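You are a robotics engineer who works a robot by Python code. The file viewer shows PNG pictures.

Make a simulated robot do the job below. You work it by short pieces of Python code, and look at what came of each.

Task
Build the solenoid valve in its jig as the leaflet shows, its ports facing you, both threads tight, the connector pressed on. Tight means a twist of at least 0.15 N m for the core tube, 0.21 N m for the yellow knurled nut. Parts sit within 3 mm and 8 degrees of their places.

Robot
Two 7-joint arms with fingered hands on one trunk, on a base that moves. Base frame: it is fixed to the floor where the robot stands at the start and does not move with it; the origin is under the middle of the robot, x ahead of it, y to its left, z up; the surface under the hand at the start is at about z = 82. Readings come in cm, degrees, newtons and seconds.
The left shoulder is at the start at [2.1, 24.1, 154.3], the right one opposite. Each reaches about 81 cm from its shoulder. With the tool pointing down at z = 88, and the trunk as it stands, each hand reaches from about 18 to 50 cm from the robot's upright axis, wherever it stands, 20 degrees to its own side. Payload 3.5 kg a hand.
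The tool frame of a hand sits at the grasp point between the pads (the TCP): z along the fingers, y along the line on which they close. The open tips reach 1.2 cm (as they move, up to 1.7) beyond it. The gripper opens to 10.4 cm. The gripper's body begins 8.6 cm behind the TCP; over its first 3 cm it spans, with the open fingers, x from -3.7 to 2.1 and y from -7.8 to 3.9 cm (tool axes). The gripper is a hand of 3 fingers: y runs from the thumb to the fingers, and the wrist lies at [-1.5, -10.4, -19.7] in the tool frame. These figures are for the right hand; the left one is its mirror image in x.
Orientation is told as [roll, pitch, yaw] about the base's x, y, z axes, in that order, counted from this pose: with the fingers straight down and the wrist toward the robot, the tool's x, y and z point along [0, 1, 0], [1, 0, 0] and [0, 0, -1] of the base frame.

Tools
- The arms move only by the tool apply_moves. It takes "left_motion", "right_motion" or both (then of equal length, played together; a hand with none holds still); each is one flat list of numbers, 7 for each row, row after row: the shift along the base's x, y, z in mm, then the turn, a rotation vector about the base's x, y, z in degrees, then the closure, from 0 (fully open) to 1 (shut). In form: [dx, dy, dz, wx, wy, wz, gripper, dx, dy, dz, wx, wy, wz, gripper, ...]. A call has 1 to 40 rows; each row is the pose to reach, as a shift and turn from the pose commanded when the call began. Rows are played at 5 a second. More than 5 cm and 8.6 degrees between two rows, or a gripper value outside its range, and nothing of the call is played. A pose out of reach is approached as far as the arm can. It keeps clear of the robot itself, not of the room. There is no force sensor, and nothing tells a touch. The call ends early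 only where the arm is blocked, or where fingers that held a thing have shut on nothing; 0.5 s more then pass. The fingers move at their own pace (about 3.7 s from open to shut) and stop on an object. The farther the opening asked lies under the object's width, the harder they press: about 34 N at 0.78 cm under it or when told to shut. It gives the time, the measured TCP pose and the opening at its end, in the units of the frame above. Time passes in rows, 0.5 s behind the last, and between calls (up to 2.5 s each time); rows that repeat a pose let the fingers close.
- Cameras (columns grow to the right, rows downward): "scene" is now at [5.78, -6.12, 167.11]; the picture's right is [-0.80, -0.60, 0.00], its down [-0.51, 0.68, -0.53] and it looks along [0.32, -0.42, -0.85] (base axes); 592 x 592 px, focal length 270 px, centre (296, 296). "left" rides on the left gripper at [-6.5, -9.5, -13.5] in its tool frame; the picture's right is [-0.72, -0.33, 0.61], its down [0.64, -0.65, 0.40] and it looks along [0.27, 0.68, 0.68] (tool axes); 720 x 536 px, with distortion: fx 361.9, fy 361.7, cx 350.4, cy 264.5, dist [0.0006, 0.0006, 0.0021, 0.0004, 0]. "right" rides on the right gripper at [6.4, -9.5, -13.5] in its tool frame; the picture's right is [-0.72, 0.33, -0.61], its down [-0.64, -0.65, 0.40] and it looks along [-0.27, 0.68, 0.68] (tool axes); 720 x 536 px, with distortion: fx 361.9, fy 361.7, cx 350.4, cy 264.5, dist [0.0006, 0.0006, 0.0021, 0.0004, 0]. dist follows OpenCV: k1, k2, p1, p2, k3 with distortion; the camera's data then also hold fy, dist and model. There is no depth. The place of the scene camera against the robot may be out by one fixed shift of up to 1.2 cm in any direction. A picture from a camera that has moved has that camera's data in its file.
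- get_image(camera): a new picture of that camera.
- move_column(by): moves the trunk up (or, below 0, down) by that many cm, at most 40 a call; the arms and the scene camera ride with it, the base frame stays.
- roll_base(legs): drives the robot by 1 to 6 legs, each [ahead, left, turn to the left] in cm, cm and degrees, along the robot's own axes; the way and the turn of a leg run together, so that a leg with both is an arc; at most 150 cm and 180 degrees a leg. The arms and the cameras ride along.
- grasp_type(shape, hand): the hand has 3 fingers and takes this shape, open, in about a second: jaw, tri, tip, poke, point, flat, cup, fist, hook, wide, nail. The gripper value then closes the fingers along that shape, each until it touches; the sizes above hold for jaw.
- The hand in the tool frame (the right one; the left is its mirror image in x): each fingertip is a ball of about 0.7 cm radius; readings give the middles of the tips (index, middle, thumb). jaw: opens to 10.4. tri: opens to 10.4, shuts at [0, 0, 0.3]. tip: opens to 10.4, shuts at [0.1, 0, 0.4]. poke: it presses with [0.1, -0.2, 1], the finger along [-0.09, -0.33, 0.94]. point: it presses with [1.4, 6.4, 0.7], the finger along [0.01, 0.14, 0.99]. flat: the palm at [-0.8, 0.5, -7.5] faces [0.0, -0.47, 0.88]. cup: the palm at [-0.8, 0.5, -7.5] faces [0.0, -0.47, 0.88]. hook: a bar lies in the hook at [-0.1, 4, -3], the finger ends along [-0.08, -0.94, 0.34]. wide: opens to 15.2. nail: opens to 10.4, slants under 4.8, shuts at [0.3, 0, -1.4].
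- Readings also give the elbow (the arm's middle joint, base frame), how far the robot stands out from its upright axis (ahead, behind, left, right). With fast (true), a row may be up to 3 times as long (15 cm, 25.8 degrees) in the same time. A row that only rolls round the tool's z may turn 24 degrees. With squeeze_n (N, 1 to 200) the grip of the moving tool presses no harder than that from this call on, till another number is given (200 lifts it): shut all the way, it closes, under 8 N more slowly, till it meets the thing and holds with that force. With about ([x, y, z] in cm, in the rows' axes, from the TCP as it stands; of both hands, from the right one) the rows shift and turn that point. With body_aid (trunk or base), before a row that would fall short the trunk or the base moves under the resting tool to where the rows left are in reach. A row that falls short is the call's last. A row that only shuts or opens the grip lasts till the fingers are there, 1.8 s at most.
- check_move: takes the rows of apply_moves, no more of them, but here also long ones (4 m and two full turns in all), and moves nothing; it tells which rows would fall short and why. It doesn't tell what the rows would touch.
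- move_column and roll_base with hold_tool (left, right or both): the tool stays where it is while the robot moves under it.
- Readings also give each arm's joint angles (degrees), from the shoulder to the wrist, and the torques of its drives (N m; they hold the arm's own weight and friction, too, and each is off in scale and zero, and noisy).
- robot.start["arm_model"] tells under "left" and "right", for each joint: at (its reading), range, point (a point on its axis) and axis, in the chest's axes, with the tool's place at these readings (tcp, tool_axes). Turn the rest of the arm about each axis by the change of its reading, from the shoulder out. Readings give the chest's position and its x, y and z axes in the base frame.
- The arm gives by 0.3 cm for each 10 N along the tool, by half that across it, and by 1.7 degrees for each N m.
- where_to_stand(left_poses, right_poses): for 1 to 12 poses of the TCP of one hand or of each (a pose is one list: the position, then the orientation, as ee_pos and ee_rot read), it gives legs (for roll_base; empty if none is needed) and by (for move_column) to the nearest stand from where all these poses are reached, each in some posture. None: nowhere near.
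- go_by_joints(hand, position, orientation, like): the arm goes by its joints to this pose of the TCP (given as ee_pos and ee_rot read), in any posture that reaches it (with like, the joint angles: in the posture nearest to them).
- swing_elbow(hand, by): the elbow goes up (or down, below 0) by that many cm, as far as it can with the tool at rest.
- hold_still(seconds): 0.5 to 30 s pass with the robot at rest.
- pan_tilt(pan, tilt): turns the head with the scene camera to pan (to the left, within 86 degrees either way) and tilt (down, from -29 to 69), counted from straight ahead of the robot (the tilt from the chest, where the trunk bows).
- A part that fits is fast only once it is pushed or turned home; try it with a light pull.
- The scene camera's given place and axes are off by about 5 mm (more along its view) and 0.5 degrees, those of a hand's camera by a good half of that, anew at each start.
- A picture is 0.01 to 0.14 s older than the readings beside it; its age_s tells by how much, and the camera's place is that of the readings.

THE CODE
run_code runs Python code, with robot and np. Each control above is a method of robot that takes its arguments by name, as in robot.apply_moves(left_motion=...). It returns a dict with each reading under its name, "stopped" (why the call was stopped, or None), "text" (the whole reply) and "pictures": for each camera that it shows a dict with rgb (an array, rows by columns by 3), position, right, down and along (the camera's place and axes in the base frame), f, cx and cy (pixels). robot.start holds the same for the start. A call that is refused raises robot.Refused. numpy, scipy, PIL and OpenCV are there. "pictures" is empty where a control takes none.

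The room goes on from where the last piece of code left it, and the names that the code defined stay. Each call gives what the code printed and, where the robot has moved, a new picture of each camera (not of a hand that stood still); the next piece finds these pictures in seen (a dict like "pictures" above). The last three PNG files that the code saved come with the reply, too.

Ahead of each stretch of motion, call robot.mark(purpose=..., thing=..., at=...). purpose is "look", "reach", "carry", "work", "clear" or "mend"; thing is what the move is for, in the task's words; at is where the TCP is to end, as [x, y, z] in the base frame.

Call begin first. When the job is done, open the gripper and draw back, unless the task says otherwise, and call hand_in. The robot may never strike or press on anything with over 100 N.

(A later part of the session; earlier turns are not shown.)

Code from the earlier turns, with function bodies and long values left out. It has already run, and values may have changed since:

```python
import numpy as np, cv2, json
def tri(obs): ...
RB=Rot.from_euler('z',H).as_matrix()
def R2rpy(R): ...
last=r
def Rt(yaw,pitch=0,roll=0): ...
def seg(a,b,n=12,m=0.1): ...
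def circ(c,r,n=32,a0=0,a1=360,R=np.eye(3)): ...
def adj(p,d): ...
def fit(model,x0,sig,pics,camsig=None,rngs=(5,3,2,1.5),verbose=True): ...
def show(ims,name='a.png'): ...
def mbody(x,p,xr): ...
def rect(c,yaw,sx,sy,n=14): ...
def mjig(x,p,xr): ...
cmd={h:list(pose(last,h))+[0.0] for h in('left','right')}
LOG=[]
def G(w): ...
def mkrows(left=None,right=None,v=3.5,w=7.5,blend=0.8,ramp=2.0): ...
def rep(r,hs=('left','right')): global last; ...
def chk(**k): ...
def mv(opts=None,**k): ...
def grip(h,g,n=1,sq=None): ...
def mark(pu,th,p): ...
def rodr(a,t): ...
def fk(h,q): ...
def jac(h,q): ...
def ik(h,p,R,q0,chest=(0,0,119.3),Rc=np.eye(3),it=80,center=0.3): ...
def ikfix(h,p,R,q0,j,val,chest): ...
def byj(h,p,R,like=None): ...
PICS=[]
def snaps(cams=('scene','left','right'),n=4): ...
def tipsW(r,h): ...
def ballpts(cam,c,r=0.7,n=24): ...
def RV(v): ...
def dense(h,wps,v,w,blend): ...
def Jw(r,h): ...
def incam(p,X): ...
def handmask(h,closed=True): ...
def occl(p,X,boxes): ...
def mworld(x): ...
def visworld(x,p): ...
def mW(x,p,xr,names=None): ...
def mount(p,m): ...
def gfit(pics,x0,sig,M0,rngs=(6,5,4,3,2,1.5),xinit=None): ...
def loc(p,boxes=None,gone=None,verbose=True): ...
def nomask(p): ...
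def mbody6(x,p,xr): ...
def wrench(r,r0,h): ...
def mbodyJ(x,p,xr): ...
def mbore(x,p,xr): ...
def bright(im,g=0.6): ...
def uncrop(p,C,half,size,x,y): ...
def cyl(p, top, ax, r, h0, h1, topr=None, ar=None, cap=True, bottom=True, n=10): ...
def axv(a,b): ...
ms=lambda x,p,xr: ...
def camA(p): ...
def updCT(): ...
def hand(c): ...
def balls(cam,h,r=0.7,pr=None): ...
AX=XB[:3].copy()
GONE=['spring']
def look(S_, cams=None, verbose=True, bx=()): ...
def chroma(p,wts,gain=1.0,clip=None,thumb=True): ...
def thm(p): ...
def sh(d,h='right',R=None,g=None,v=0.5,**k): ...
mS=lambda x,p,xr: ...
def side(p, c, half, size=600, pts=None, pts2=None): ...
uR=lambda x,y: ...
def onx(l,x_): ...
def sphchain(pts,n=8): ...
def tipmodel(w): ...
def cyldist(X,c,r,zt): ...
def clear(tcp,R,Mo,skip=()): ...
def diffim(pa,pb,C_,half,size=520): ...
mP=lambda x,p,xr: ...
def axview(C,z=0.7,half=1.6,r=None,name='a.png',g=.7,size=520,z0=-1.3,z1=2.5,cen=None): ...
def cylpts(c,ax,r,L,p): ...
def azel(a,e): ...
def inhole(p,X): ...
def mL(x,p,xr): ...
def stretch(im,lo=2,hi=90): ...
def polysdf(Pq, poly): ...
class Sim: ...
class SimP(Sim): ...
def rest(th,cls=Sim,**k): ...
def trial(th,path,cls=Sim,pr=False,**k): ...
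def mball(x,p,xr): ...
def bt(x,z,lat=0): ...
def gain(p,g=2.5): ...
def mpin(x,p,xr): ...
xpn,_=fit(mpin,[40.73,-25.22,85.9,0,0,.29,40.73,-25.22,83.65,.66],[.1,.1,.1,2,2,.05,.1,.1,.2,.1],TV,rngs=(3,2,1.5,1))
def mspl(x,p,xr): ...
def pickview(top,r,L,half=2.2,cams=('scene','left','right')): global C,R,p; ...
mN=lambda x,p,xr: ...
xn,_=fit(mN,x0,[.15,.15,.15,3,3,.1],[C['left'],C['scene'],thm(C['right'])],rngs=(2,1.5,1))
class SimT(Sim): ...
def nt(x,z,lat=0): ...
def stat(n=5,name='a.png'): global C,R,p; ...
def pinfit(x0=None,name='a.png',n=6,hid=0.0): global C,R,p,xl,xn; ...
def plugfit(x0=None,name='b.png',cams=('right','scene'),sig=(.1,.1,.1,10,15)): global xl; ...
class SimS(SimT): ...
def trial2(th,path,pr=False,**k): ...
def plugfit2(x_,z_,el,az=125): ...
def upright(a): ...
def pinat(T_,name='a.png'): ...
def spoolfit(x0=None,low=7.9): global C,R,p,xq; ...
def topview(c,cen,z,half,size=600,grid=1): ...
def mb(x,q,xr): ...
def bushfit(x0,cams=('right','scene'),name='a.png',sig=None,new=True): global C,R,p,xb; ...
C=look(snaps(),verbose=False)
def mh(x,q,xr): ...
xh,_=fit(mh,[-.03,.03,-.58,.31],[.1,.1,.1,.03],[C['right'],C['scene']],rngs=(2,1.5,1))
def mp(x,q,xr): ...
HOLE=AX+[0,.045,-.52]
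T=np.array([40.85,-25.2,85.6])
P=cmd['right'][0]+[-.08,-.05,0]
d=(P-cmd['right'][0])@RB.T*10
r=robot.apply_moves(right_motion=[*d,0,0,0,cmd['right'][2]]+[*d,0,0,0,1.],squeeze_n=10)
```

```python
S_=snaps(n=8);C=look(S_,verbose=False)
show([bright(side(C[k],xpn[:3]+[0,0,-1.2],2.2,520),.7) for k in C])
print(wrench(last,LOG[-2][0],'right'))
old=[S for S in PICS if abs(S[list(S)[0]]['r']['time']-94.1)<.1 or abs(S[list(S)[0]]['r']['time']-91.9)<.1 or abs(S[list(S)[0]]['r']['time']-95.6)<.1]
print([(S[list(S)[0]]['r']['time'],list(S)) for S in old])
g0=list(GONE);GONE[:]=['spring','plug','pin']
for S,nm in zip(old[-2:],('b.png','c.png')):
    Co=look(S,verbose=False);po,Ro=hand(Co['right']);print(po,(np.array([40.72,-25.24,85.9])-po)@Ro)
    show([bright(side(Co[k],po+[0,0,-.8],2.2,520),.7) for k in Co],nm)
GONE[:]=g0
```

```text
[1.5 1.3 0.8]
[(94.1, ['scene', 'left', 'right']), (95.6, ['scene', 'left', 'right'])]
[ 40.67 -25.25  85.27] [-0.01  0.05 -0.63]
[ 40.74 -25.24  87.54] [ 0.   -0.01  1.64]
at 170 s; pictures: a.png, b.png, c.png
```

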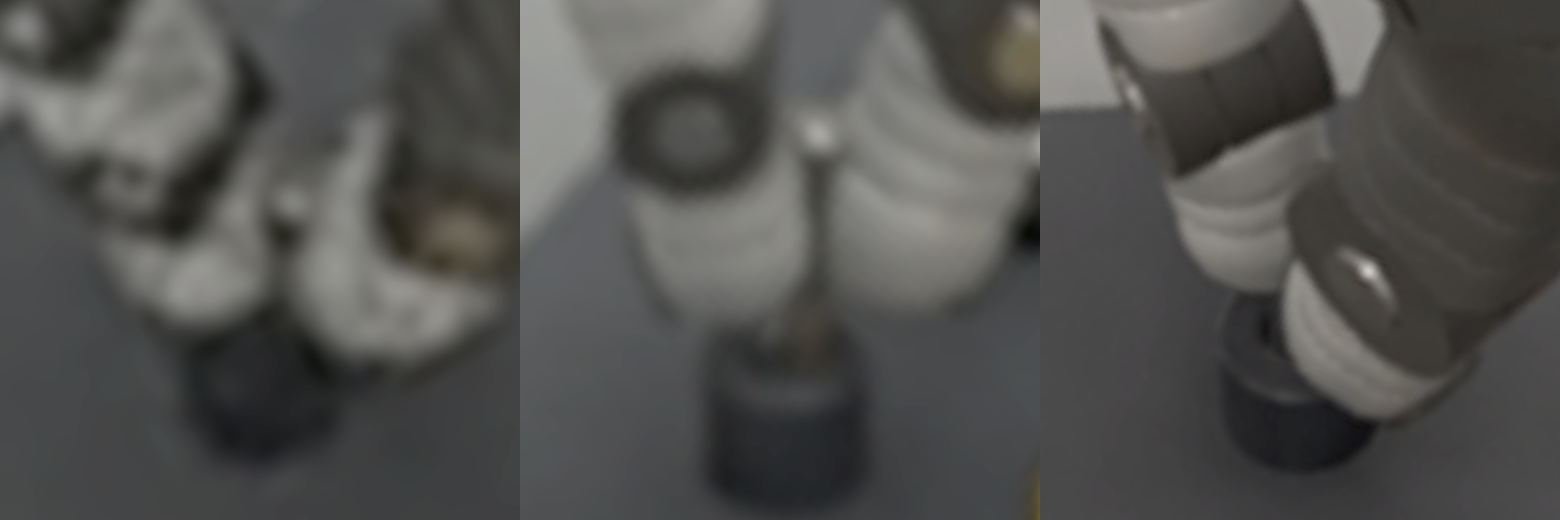

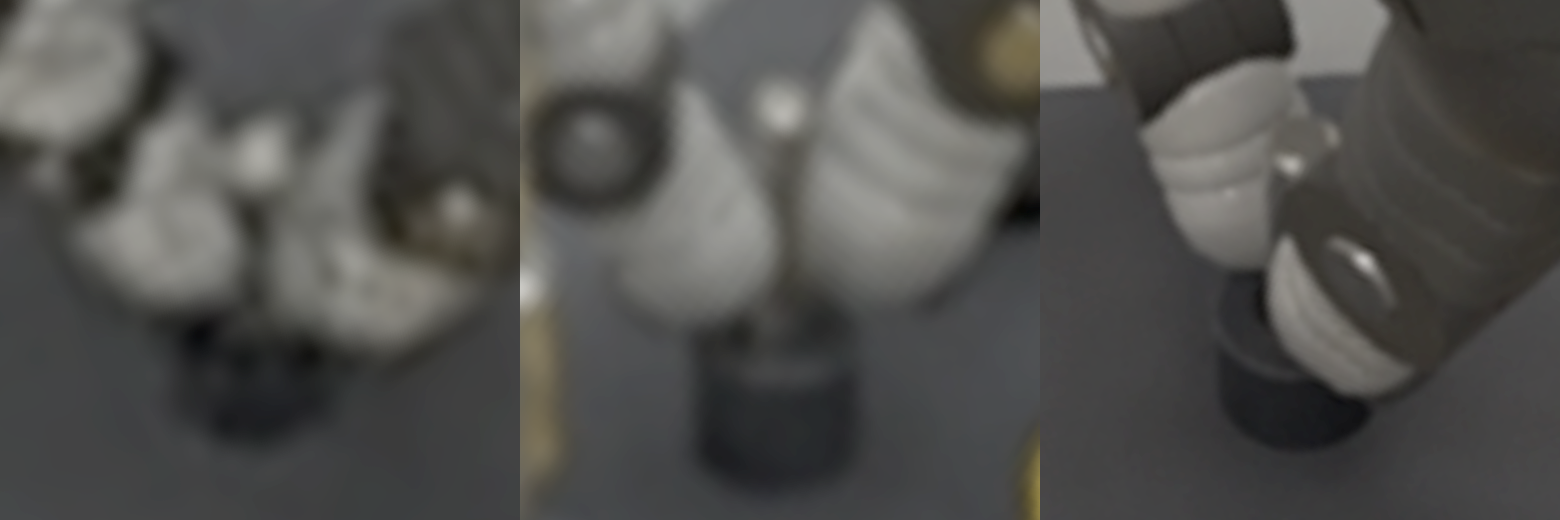

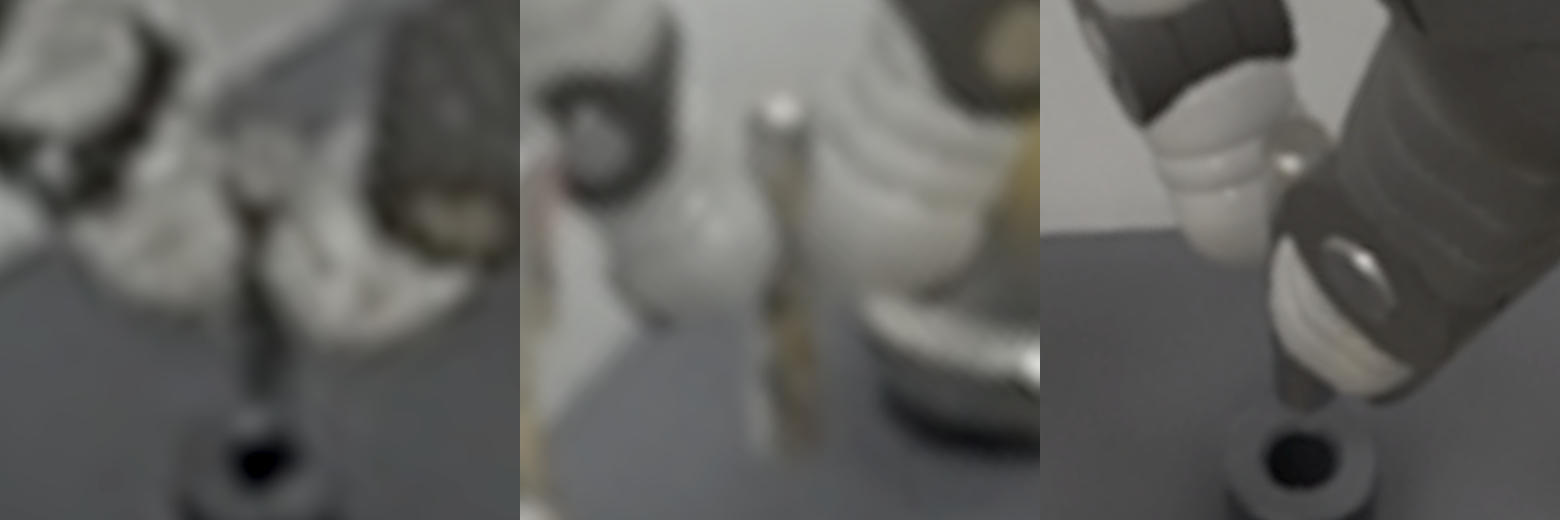

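```python
def tv(Cc,cen,half,size,obs):
    L=[]
    for k,(u,v) in obs.items():
        side(Cc[k],cen,half,size);L.append((dict(side.cam),u,v))
    return tri(L)
p,R=hand(C['right'])
X,e=tv(C,xpn[:3]+[0,0,-1.2],2.2,520,{'scene':(288,205),'left':(298,133)});print(X,e,(X-p)@R)
GONE[:]=['spring','plug','pin'];Co=look(old[0],verbose=False);po,Ro=hand(Co['right']);GONE[:]=g0
X,e=tv(Co,po+[0,0,-.8],2.2,520,{'scene':(262,163),'left':(260,107)});print(X,e,(X-po)@Ro)
r=robot.get_image(camera='right');print({k:r[k] for k in r if 'right_f' in k or 'right_g' in k or k=='time'})
```

```text
[ 40.34 -25.15  86.04] [0.03, 0.03] [ 0.25 -0.36 -0.52]
[ 40.65 -25.23  85.95] [0.02, 0.02] [ 0.03 -0.01 -0.68]
{}
at 170 s; pictures: none, as the robot has not moved
```

```python
mark('carry','steel pin',AX+[0,0,1.8])
P=cmd['right'][0]
mv(right=[(P+[.2,.05,.4],None,None,.3),(P+[.2,.05,2.0],None,None,.6)])
r0=last
b,a=pinfit([.15,-.25,.45,0,0,2.4],name='c.png')
print(b,np.degrees(a[:2]))
show([bright(side(C[k],b+[0,0,1.3],2.2,520,cyl(C[k],b+3.25*a,a,.3,0,3.25)[0]),.6) for k in C])
```

```text
t 172.0 stopped: None chest [  3.74   0.22 124.42] bow 5.7
  !! right joints allow a turn about the tool's z of: [80.0, -200.0]
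right at [ 40.95 -25.26  87.66] [ 0.2 -0.2 30.1] err [-0.02 -0.06  0.06] [ 0.3 -0.1  0.1] w 0.02 tips [[0.17, 0.32, 0.44], [-0.91, -0.18, -5.83], [-0.05, -1.19, 0.37]] 
    q [36.0, 70.4, -58.3, 123.6, 43.2, -44.9, 29.9] tq [6.91, 5.87, 5.14, 2.6, -0.07, 0.54, -0.14] elbow [ 14. -51. 114.]
xn [ 0.06 -0.23  0.45 -0.84 -0.89  2.43] | end [-19.39   9.98 -10.67] lean [0.8 0.8] pinch [-19.36  10.01  -8.24] F [0. 0. 0.]
[ 40.64 -25.31  84.7 ] [-1.13  0.15]
at 172 s; pictures: scene, right, c.png, a.png
```

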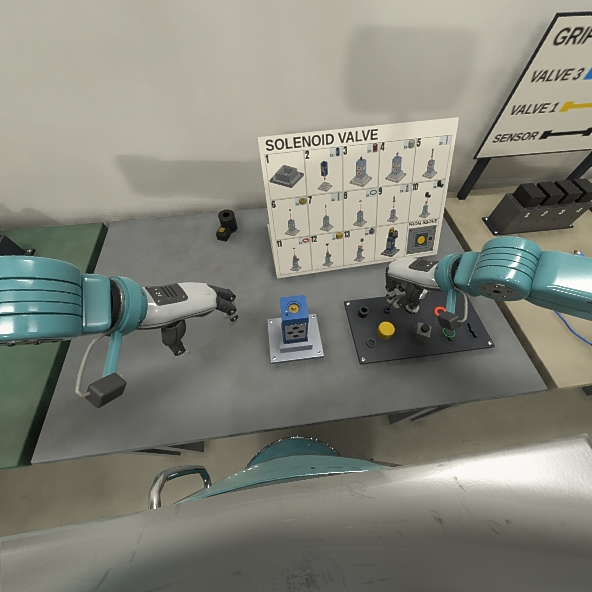

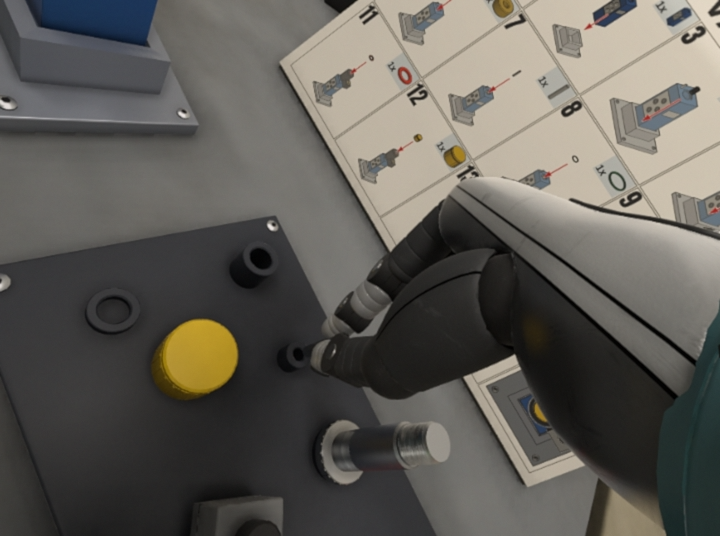

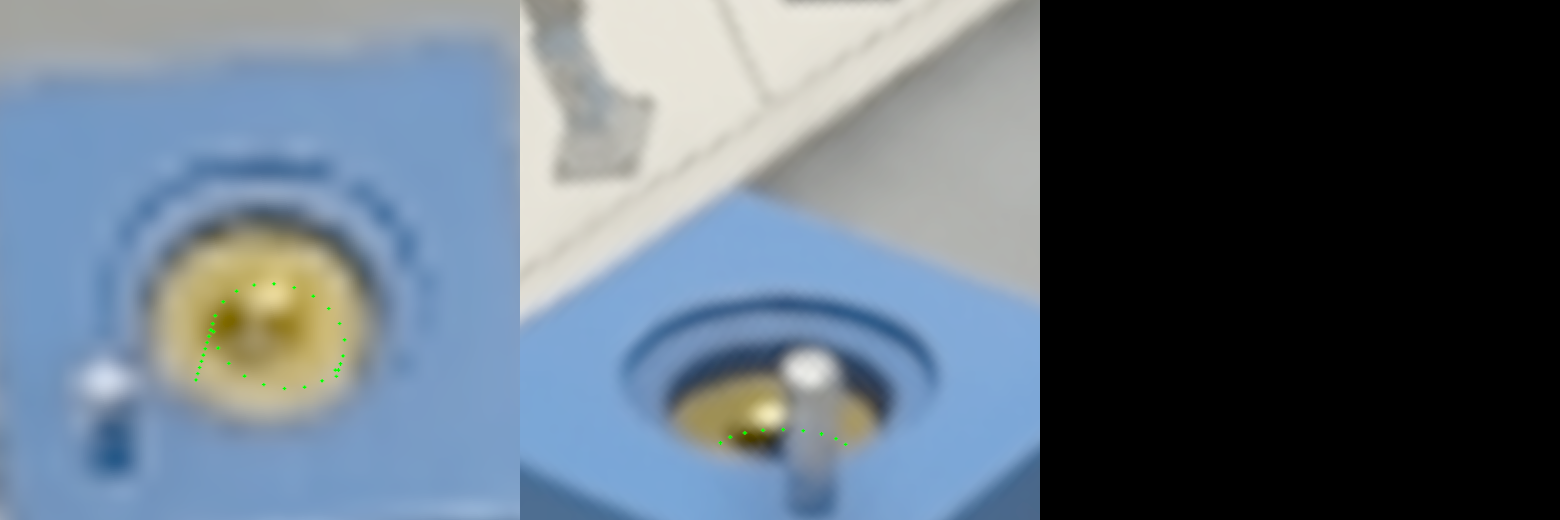

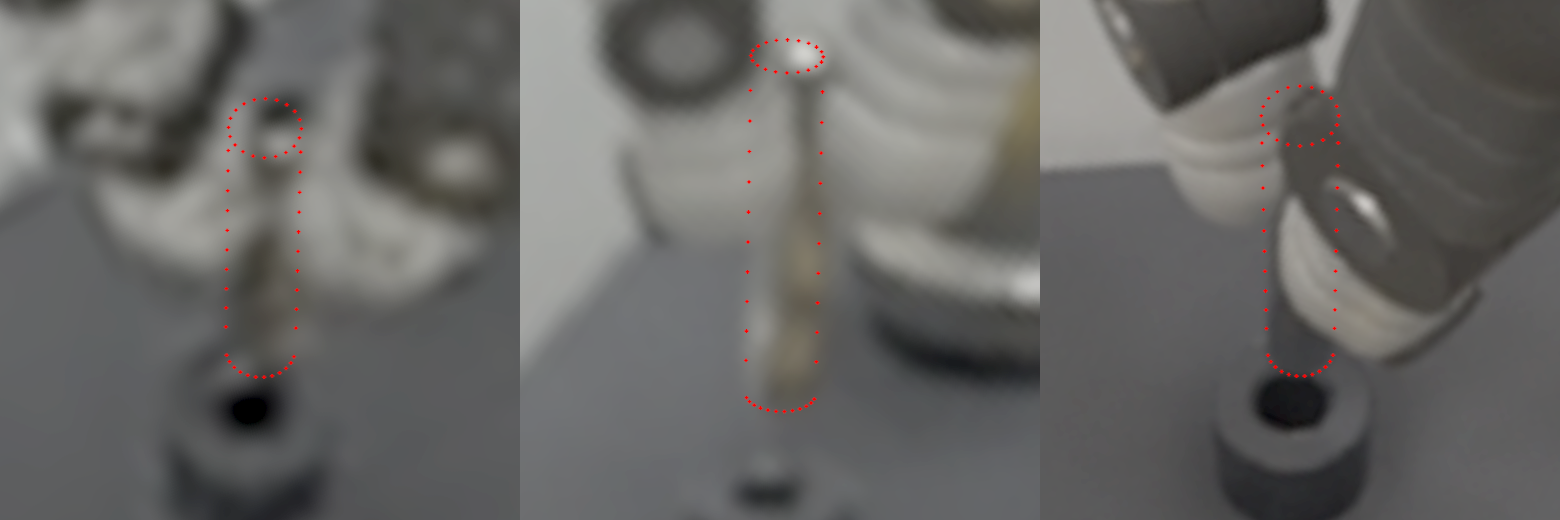

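```python
e=(b-p)@R;print(e)
T=HOLE-Rt(45)@e+[.14,.02,.03]
K=dict(right=[((40.6,-24,93),Rt(32),None),((38.5,-12,100.5),Rt(42),None),(T+[0,0,3.0],Rt(45),None),(T+[0,0,.6],None,None,0.8)],v=3.2)
mv(**K);r0=last
def pinH():
    b,a=pinfit(name='c.png');print('end-hole',b-HOLE,'axis',np.degrees(a[:2]),'F',wrench(last,r0,'right'))
    show([bright(side(C[k],HOLE+[0,0,1],2.0,520,cyl(C[k],b+3.25*a,a,.3,0,3.25)[0],np.r_[seg(HOLE,HOLE+[0,0,3],14)[0],circ(HOLE,.38,20)[0]]),.6) for k in C],'c.png');return b,a
b,a=pinH()
```

```text
[ 0.02 -0.2   2.88]
t 175.1 stopped: None chest [  3.75   0.22 124.4 ] bow 5.7
  !! right joints allow a turn about the tool's z of: [40.0, -220.0]
right at [37.58 -3.64 98.41] [ 0.4 -0.1 45.1] err [-0.03 -0.07  0.05] [0.4 0.2 0.1] w 0.02 tips [[0.17, 0.32, 0.44], [-0.91, -0.18, -5.83], [0.13, -1.22, 0.3]] 
    q [58.0, 34.1, -64.6, 132.9, 43.6, -82.9, 39.8] tq [9.07, 0.43, 4.64, 1.91, -0.34, 0.66, -0.13] elbow [ 28. -38. 109.]
xn [ 0.06 -0.35  0.45 -1.61  0.41  2.32] | end [0.14 0.13 0.14] lean [-0.9  1.5] pinch [0.11 0.19 2.46] F [0. 0. 0.]
end-hole [-0.19 -0.    0.66] axis [-0.69 -1.63] F [0. 0. 0.]
at 175 s; pictures: scene, right, c.png
```

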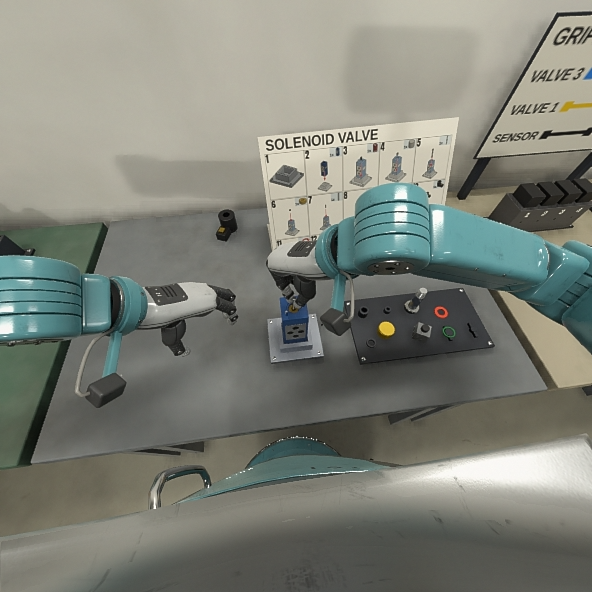

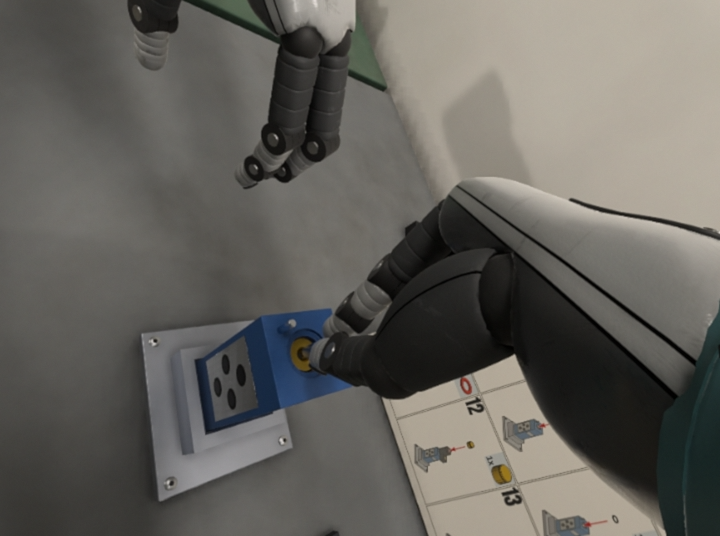

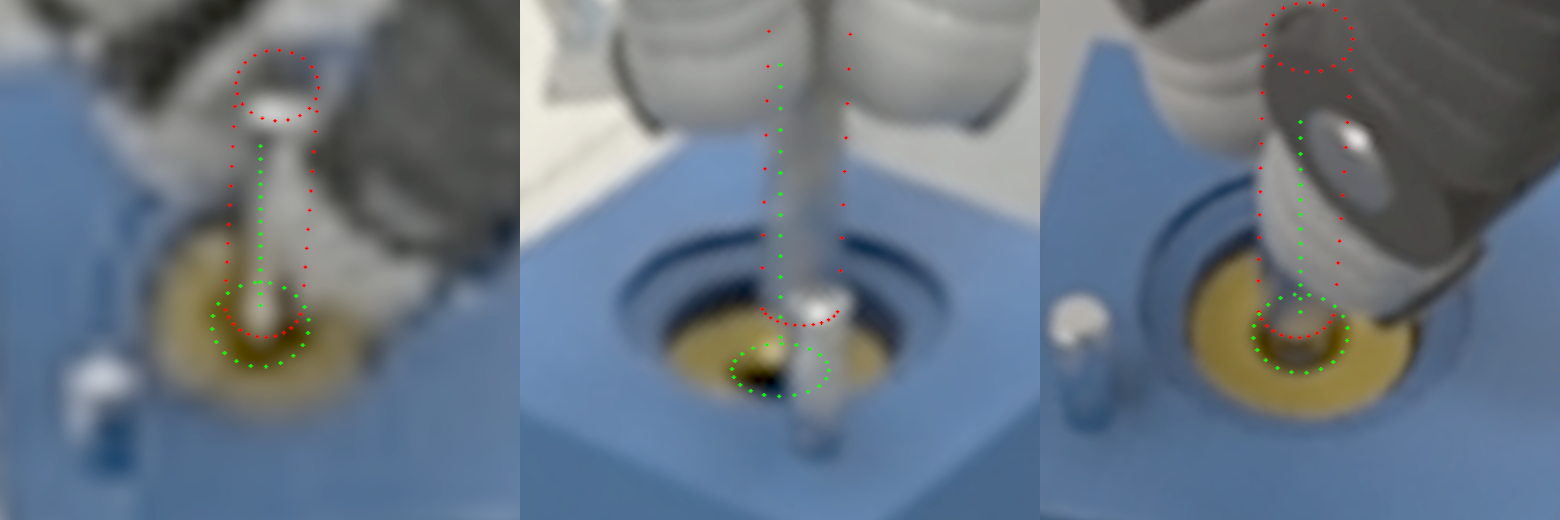

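```python
sh((.2,.03,-.45),v=.3);b,a=pinH()
```

```text
t 176.2 stopped: None chest [  3.75   0.22 124.4 ] bow 5.7
  !! right joints allow a turn about the tool's z of: [40.0, -220.0]
right at [37.85 -3.67 97.93] [ 0.4 -0.1 45.1] err [ 0.05 -0.13  0.02] [0.4 0.2 0.1] w 0.02 tips [[0.17, 0.32, 0.44], [-0.91, -0.18, -5.83], [0.13, -1.22, 0.3]] 
    q [57.5, 34.2, -64.9, 132.1, 43.2, -82.0, 39.2] tq [9.14, 0.05, 4.84, 1.88, -0.31, 0.68, -0.15] elbow [ 28. -39. 109.]
xn [ 0.08 -0.37  0.45 -2.37  0.58  2.27] | end [-0.03 -0.11 -0.32] lean [-1.2  2.2] pinch [-0.08 -0.03  1.95] F [-0.14 -0.02 -0.1 ]
end-hole [ 0.11 -0.    0.2 ] axis [-1.04 -2.25] F [ 0.1 -0.1 -0.1]
at 176 s; pictures: scene, right, c.png
```

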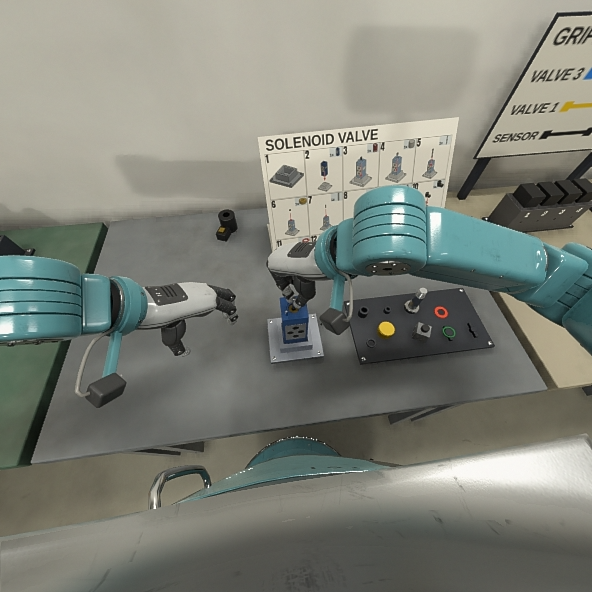

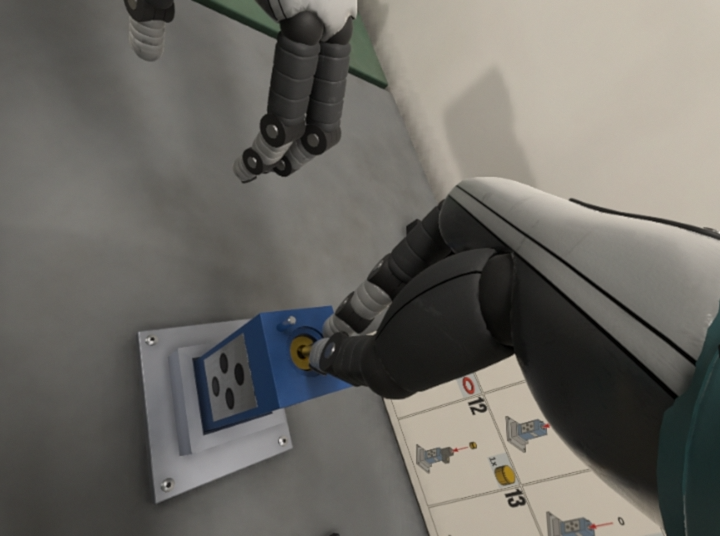

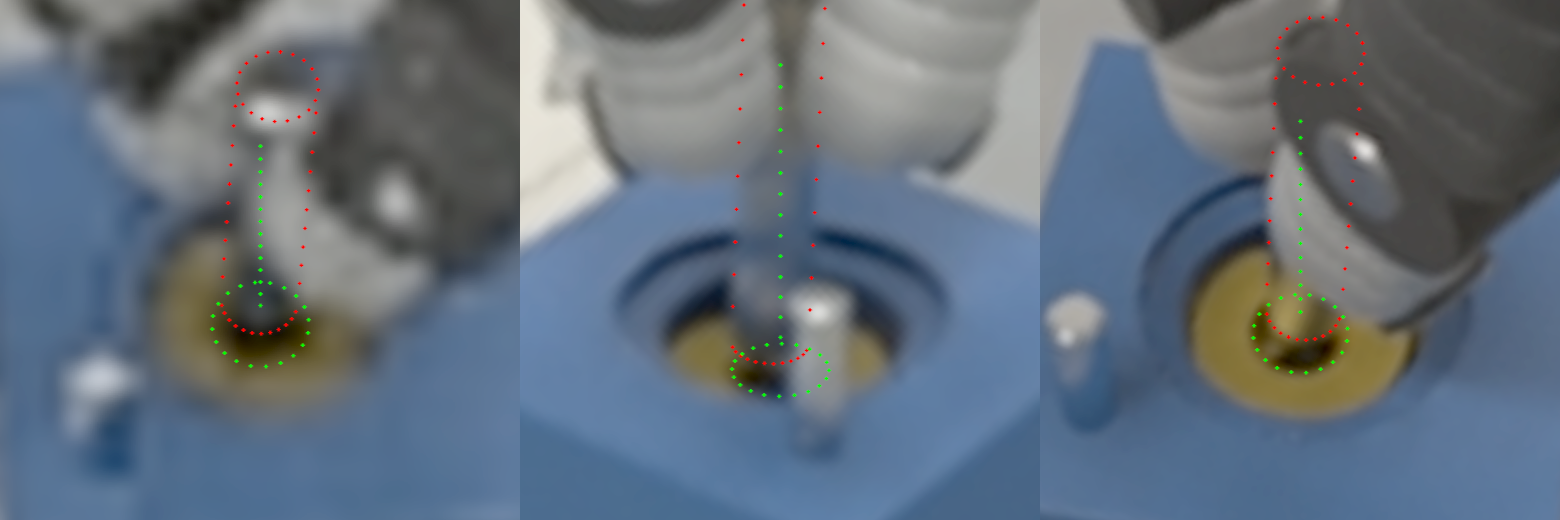

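```python
P=cmd['right'][0]
mv(right=[(P+[-.06,.01,-.1],None,None,.1),(P+[-.06,.02,-.55],None,None,.2)],blend=.3);b,a=pinH()
```

```text
t 177.6 stopped: None chest [  3.75   0.22 124.4 ] bow 5.7
  !! right joints allow a turn about the tool's z of: [110.0, -220.0]
right at [37.57 -3.62 97.36] [ 0.4 -0.1 45.1] err [-0.18 -0.1   0.  ] [0.4 0.2 0.1] w 0.02 tips [[0.17, 0.32, 0.44], [-0.91, -0.18, -5.83], [0.13, -1.22, 0.3]] 
    q [56.9, 34.3, -65.3, 132.1, 42.4, -81.6, 39.2] tq [9.01, -0.02, 4.66, 2.14, -0.32, 0.64, -0.08] elbow [ 27. -39. 108.]
xn [ 0.05 -0.36  0.45 -2.39 -1.64  2.28] | end [-0.05 -0.03 -0.74] lean [1.  2.6] pinch [-0.01  0.07  1.55] F [-0.15 -0.38 -0.6 ]
end-hole [ 0.06 -0.07 -0.22] axis [-2.65 -0.73] F [ 0.4  0.1 -0.6]
at 178 s; pictures: scene, right, c.png
```

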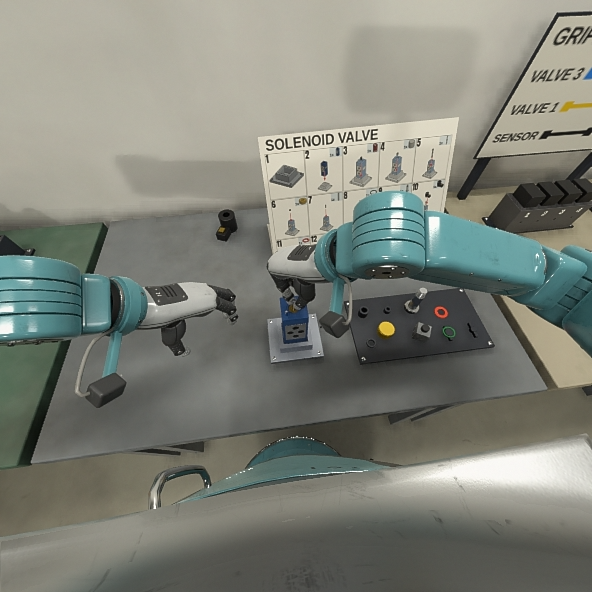

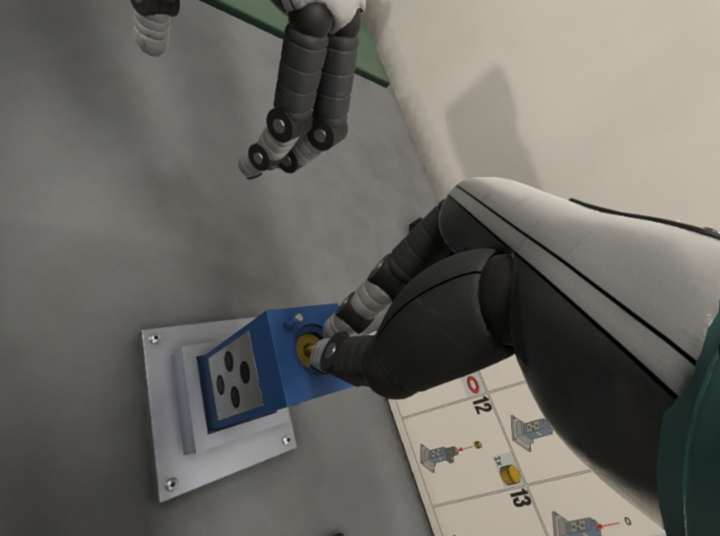

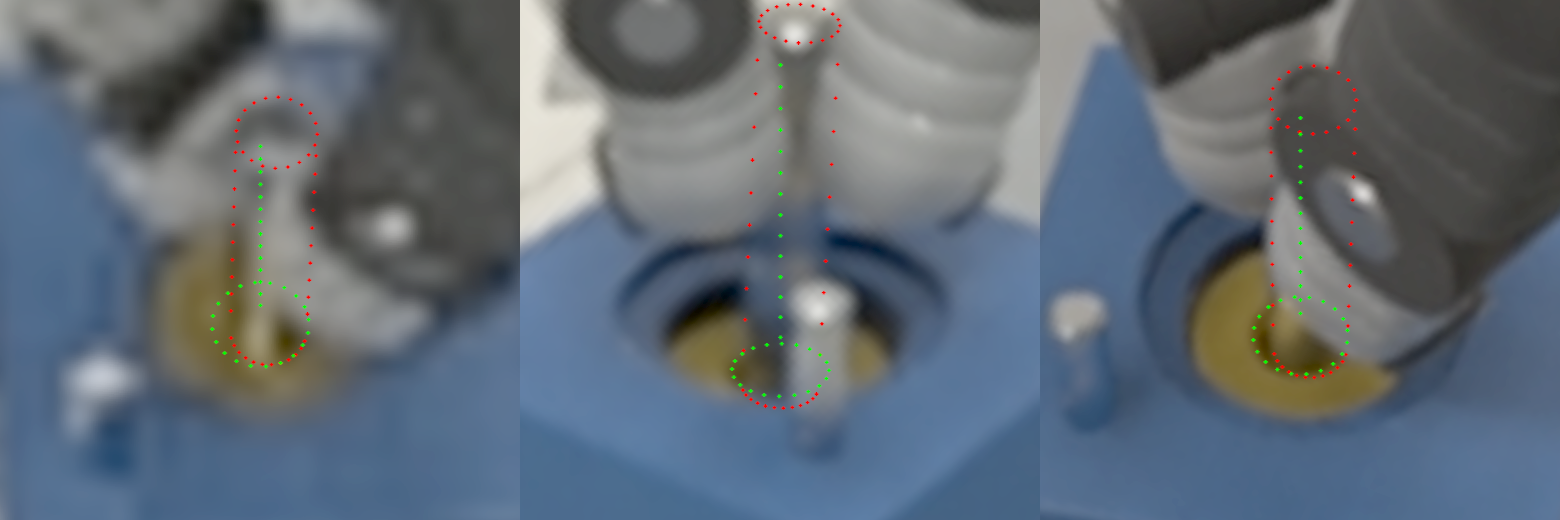

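```python
sh((.05,.05,-.5),v=.25);b,a=pinH()
```

```text
t 178.9 stopped: None chest [  3.74   0.22 124.4 ] bow 5.7
  !! right joints allow a turn about the tool's z of: [110.0, -220.0]
right at [37.69 -3.54 96.98] [ 0.4 -0.1 45.2] err [-0.11 -0.07  0.12] [0.4 0.2 0.2] w 0.02 tips [[0.17, 0.32, 0.44], [-0.91, -0.18, -5.83], [0.13, -1.22, 0.3]] 
    q [56.3, 34.3, -65.7, 131.4, 41.5, -80.7, 38.8] tq [8.84, 0.25, 5.01, 2.14, -0.32, 0.7, -0.13] elbow [ 27. -39. 108.]
xn [ 0.06 -0.34  0.45 -2.09  3.47  2.3 ] | end [ 0.16 -0.16 -1.34] lean [-4.1  1.5] pinch [-0.01 -0.1   0.95] F [-0.1 -0.3 -0.8]
end-hole [ 0.03  0.17 -0.82] axis [ 1.21 -4.17] F [ 0.3  0.1 -0.8]
at 179 s; pictures: scene, right, c.png
```

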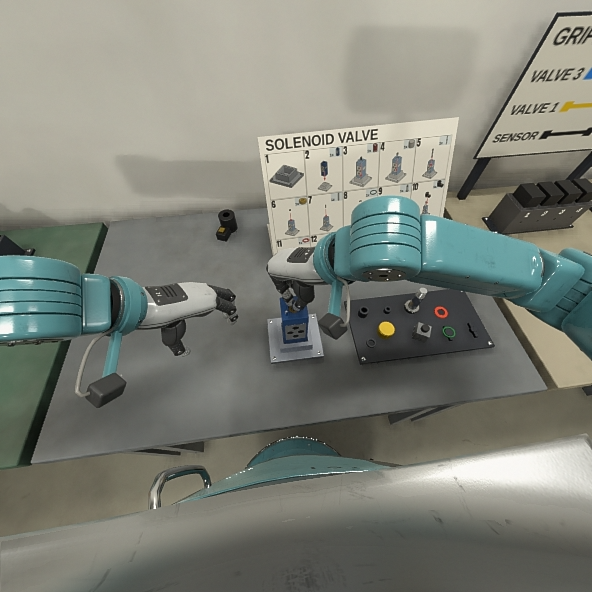

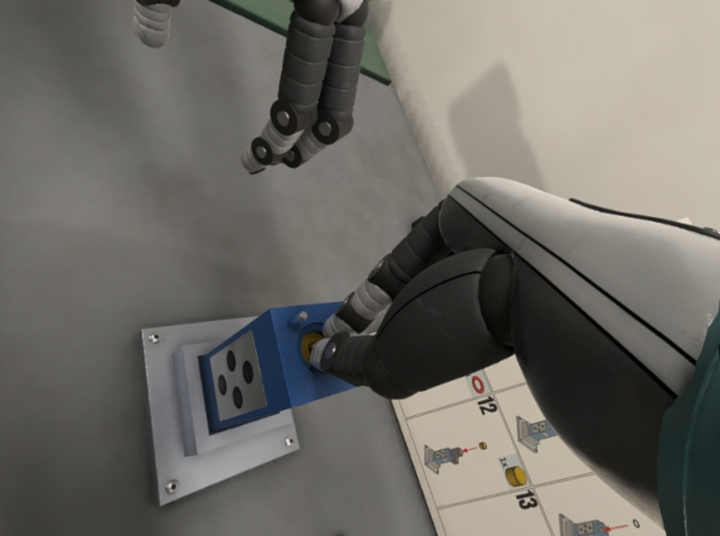

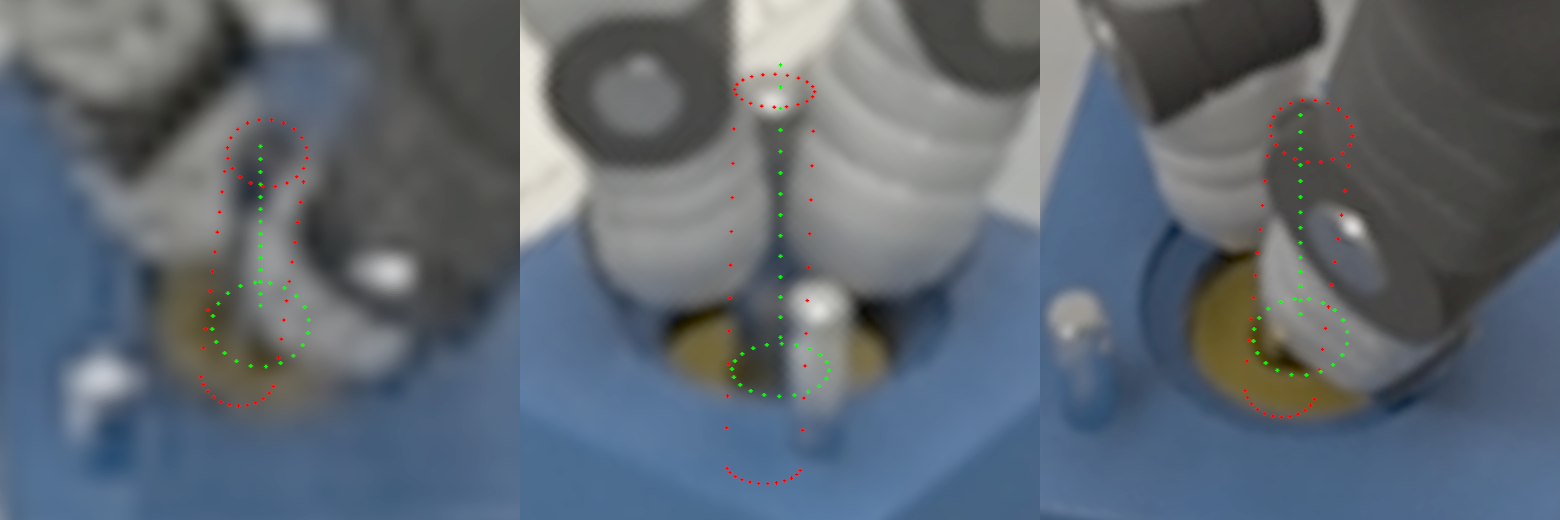

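```python
def pics_at(t,gone):
    g0=list(GONE);GONE[:]=gone
    S=[S for S in PICS if abs(S[list(S)[0]]['r']['time']-t)<.15][-1];Co=look(S,verbose=False);GONE[:]=g0;return Co
gg=['spring','plug','spool','bush']
Ca,Cb,Cc_=pics_at(144.9,gg),pics_at(147.2,gg),pics_at(152.0,gg)
def torus(q,c,a,Rm,rt,n=28):
    Rr=upright(np.array(a)+1e-7).T;P,T=circ(c,Rm,n,R=Rr);d=P-q['position'];nn=np.cross(T,d);nn/=np.linalg.norm(nn,axis=1)[:,None]
    return np.r_[P+rt*nn,P-rt*nn],np.r_[T,T]
def mo(x,q,xr): return torus(q,x[:3],axv(x[3],x[4]),x[5],x[6])
xo,_=fit(mo,[33.55,-36.43,83.45,0,0,1.15,.125],[.2,.2,.2,3,3,.05,.03],[Ca['right'],Cb['right'],Cc_['right']],rngs=(2.5,2,1.5,1))
show([bright(side(c_,xo[:3],2.2,520,mo(xo,c_,xo)[0]),.5) for c_ in (Ca['right'],Cb['right'],C['scene'])],'b.png')
mark('clear','steel pin',cmd['right'][0]+[0,0,3])
grip('right',G(3.6))
C=look(snaps(),verbose=False)
xp3,_=fit(mp,[*(HOLE+[0,0,2.35]),0,0],[.1,.1,.2,3,3],[C['left'],C['scene'],thm(C['right'])],rngs=(2.5,2,1.5,1));print(xp3[:3]-AX)
show([bright(side(C[k],AX+[0,0,.8],2.2,520,mp(xp3,C[k],0)[0]),.6) for k in C])
```

```text
x [33.671, -36.427, 83.526, 0.822, -0.241, 1.132, 0.091] sd [0.008, 0.014, 0.016, 0.61, 0.605, 0.006, 0.004]
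  cam 0 [-0. -0. -0. -0.  0.  0.] inl 55/56 rms 0.31
  cam 1 [-0. -0. -0. -0.  0.  0.] inl 55/56 rms 0.29
  cam 2 [ 0.  0.  0.  0. -0. -0.] inl 52/56 rms 0.29
t 180.6 stopped: None chest [  3.75   0.22 124.4 ] bow 5.7
  !! right joints allow a turn about the tool's z of: [110.0, -220.0]
right at [37.7  -3.54 96.97] [ 0.4 -0.1 45.1] err [-0.1  -0.07  0.11] [0.4 0.2 0.1] w 3.74 tips [[0.03, 2.55, 0.42], [-0.94, -0.39, -4.9], [0.0, -2.65, 0.28]] 
    q [56.3, 34.3, -65.7, 131.4, 41.5, -80.7, 38.8] tq [9.21, -0.15, 4.71, 2.44, -0.27, 0.6, -0.13] elbow [ 27. -39. 108.]
x [37.344, -3.693, 97.236, -0.662, -1.796] sd [0.019, 0.014, 0.023, 1.384, 1.398]
  cam 0 [-0. -0. -0. -0.  0. -0.] inl 29/40 rms 0.28
  cam 1 [-0.  0. -0.  0.  0.  0.] inl 27/40 rms 0.37
  cam 2 [ 0. -0.  0. -0. -0. -0.] inl 13/40 rms 0.37
[0.03 0.07 1.87]
at 181 s; pictures: scene, right, b.png, a.png
```

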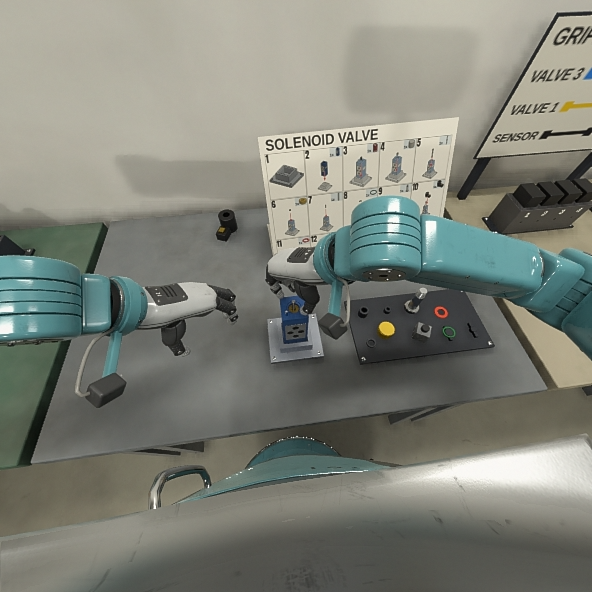

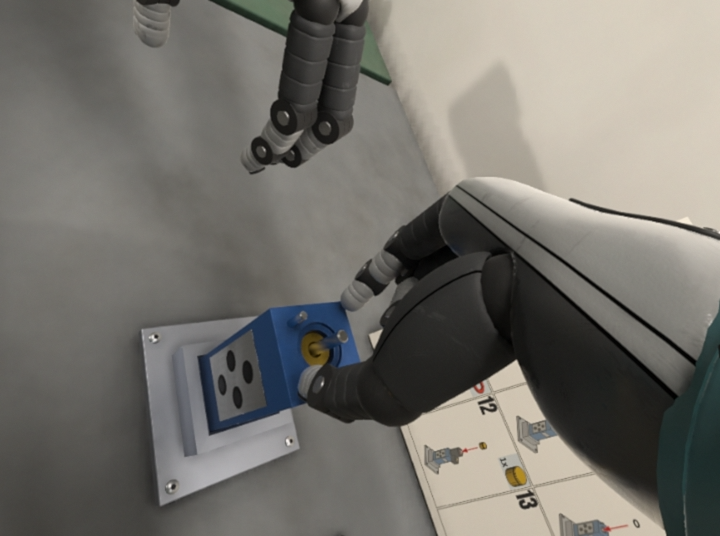

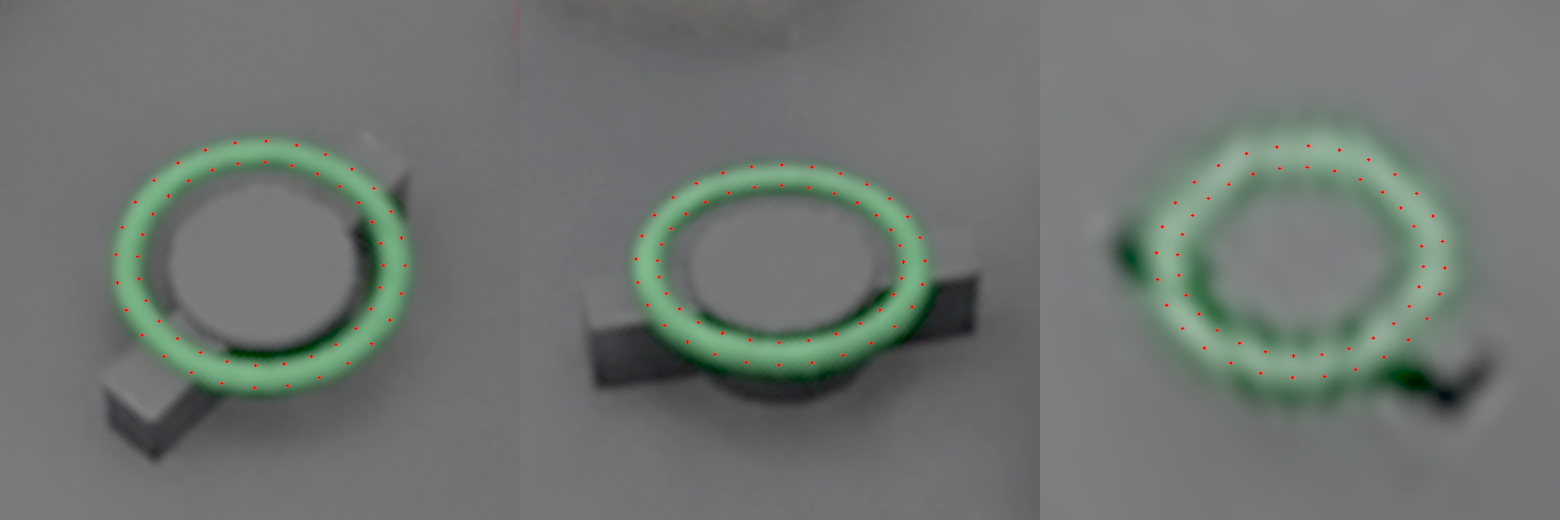

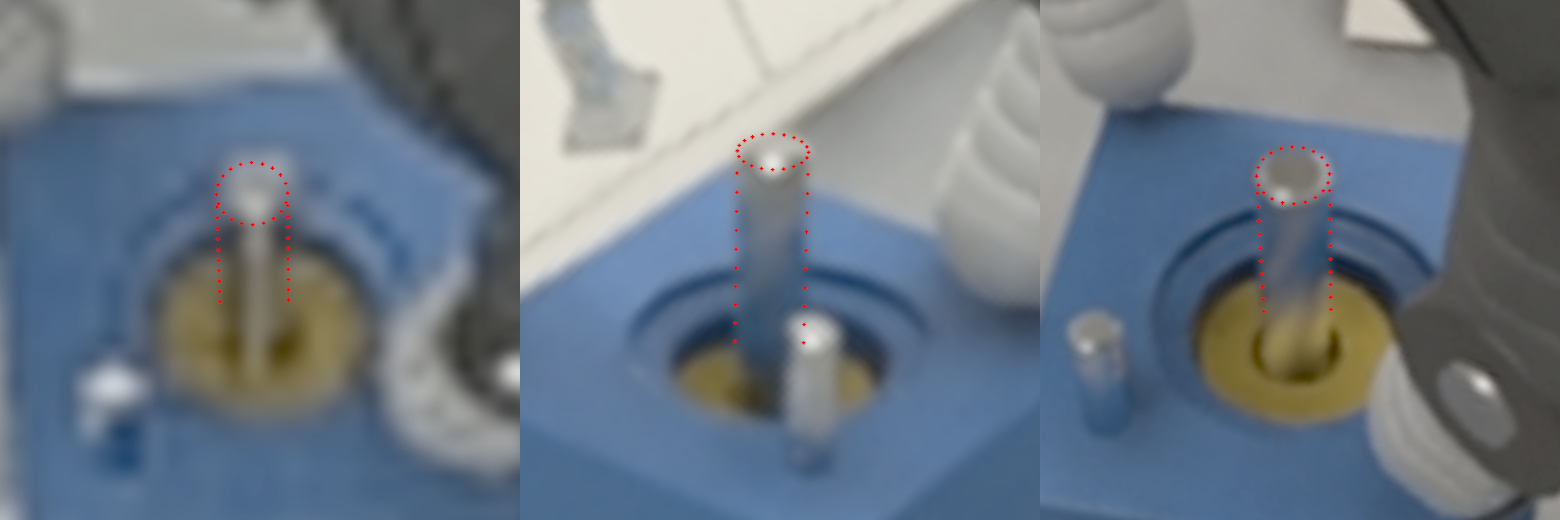

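```python
PINTOP=xp3[:3].copy();OR=np.array([33.67,-36.43,83.5])
T=np.array([33.72,-36.38,84.2])
mark('reach','green O-ring',T)
K=dict(right=[(cmd['right'][0]+[0,0,3.3],None,None,2.0),((35,-22,98),None,None),(T+[0,0,7],Rt(50),None),(T+[0,0,2],None,None),(T,None,None,.8)])
chk(**K);mv(**K);r0=last
pickview(OR,1.24,.05,half=3.2,cams=('scene','right'))
```

```text
18 rows: every row is in reach
right fingertips at the last pose, as now bent (base frame): [[9.8, -65.9, 83.8], [7.5, -68.1, 89.0], [5.2, -68.2, 83.9]]
t 184.5 stopped: None chest [  3.75   0.22 124.4 ] bow 5.7
  !! right joints allow a turn about the tool's z of: [0.0, -170.0]
right at [ 33.67 -36.34  84.17] [ 0.3  0.1 50. ] err [-0.05  0.04 -0.03] [ 0.1  0.3 -0. ] w 3.71 tips [[-0.05, 2.45, 0.4], [-0.94, -0.39, -4.9], [0.0, -2.65, 0.28]] 
    q [29.6, 89.3, -66.0, 112.5, 106.1, -20.6, -49.8] tq [4.35, 8.22, 4.59, 1.22, 0.11, 0.39, -0.04] elbow [  8. -54. 122.]
hand [ 33.67 -36.53  84.15] [ 0.33  0.08 49.92] top in tool [0.06 0.08 0.65]
at 185 s; pictures: scene, right, a.png
```

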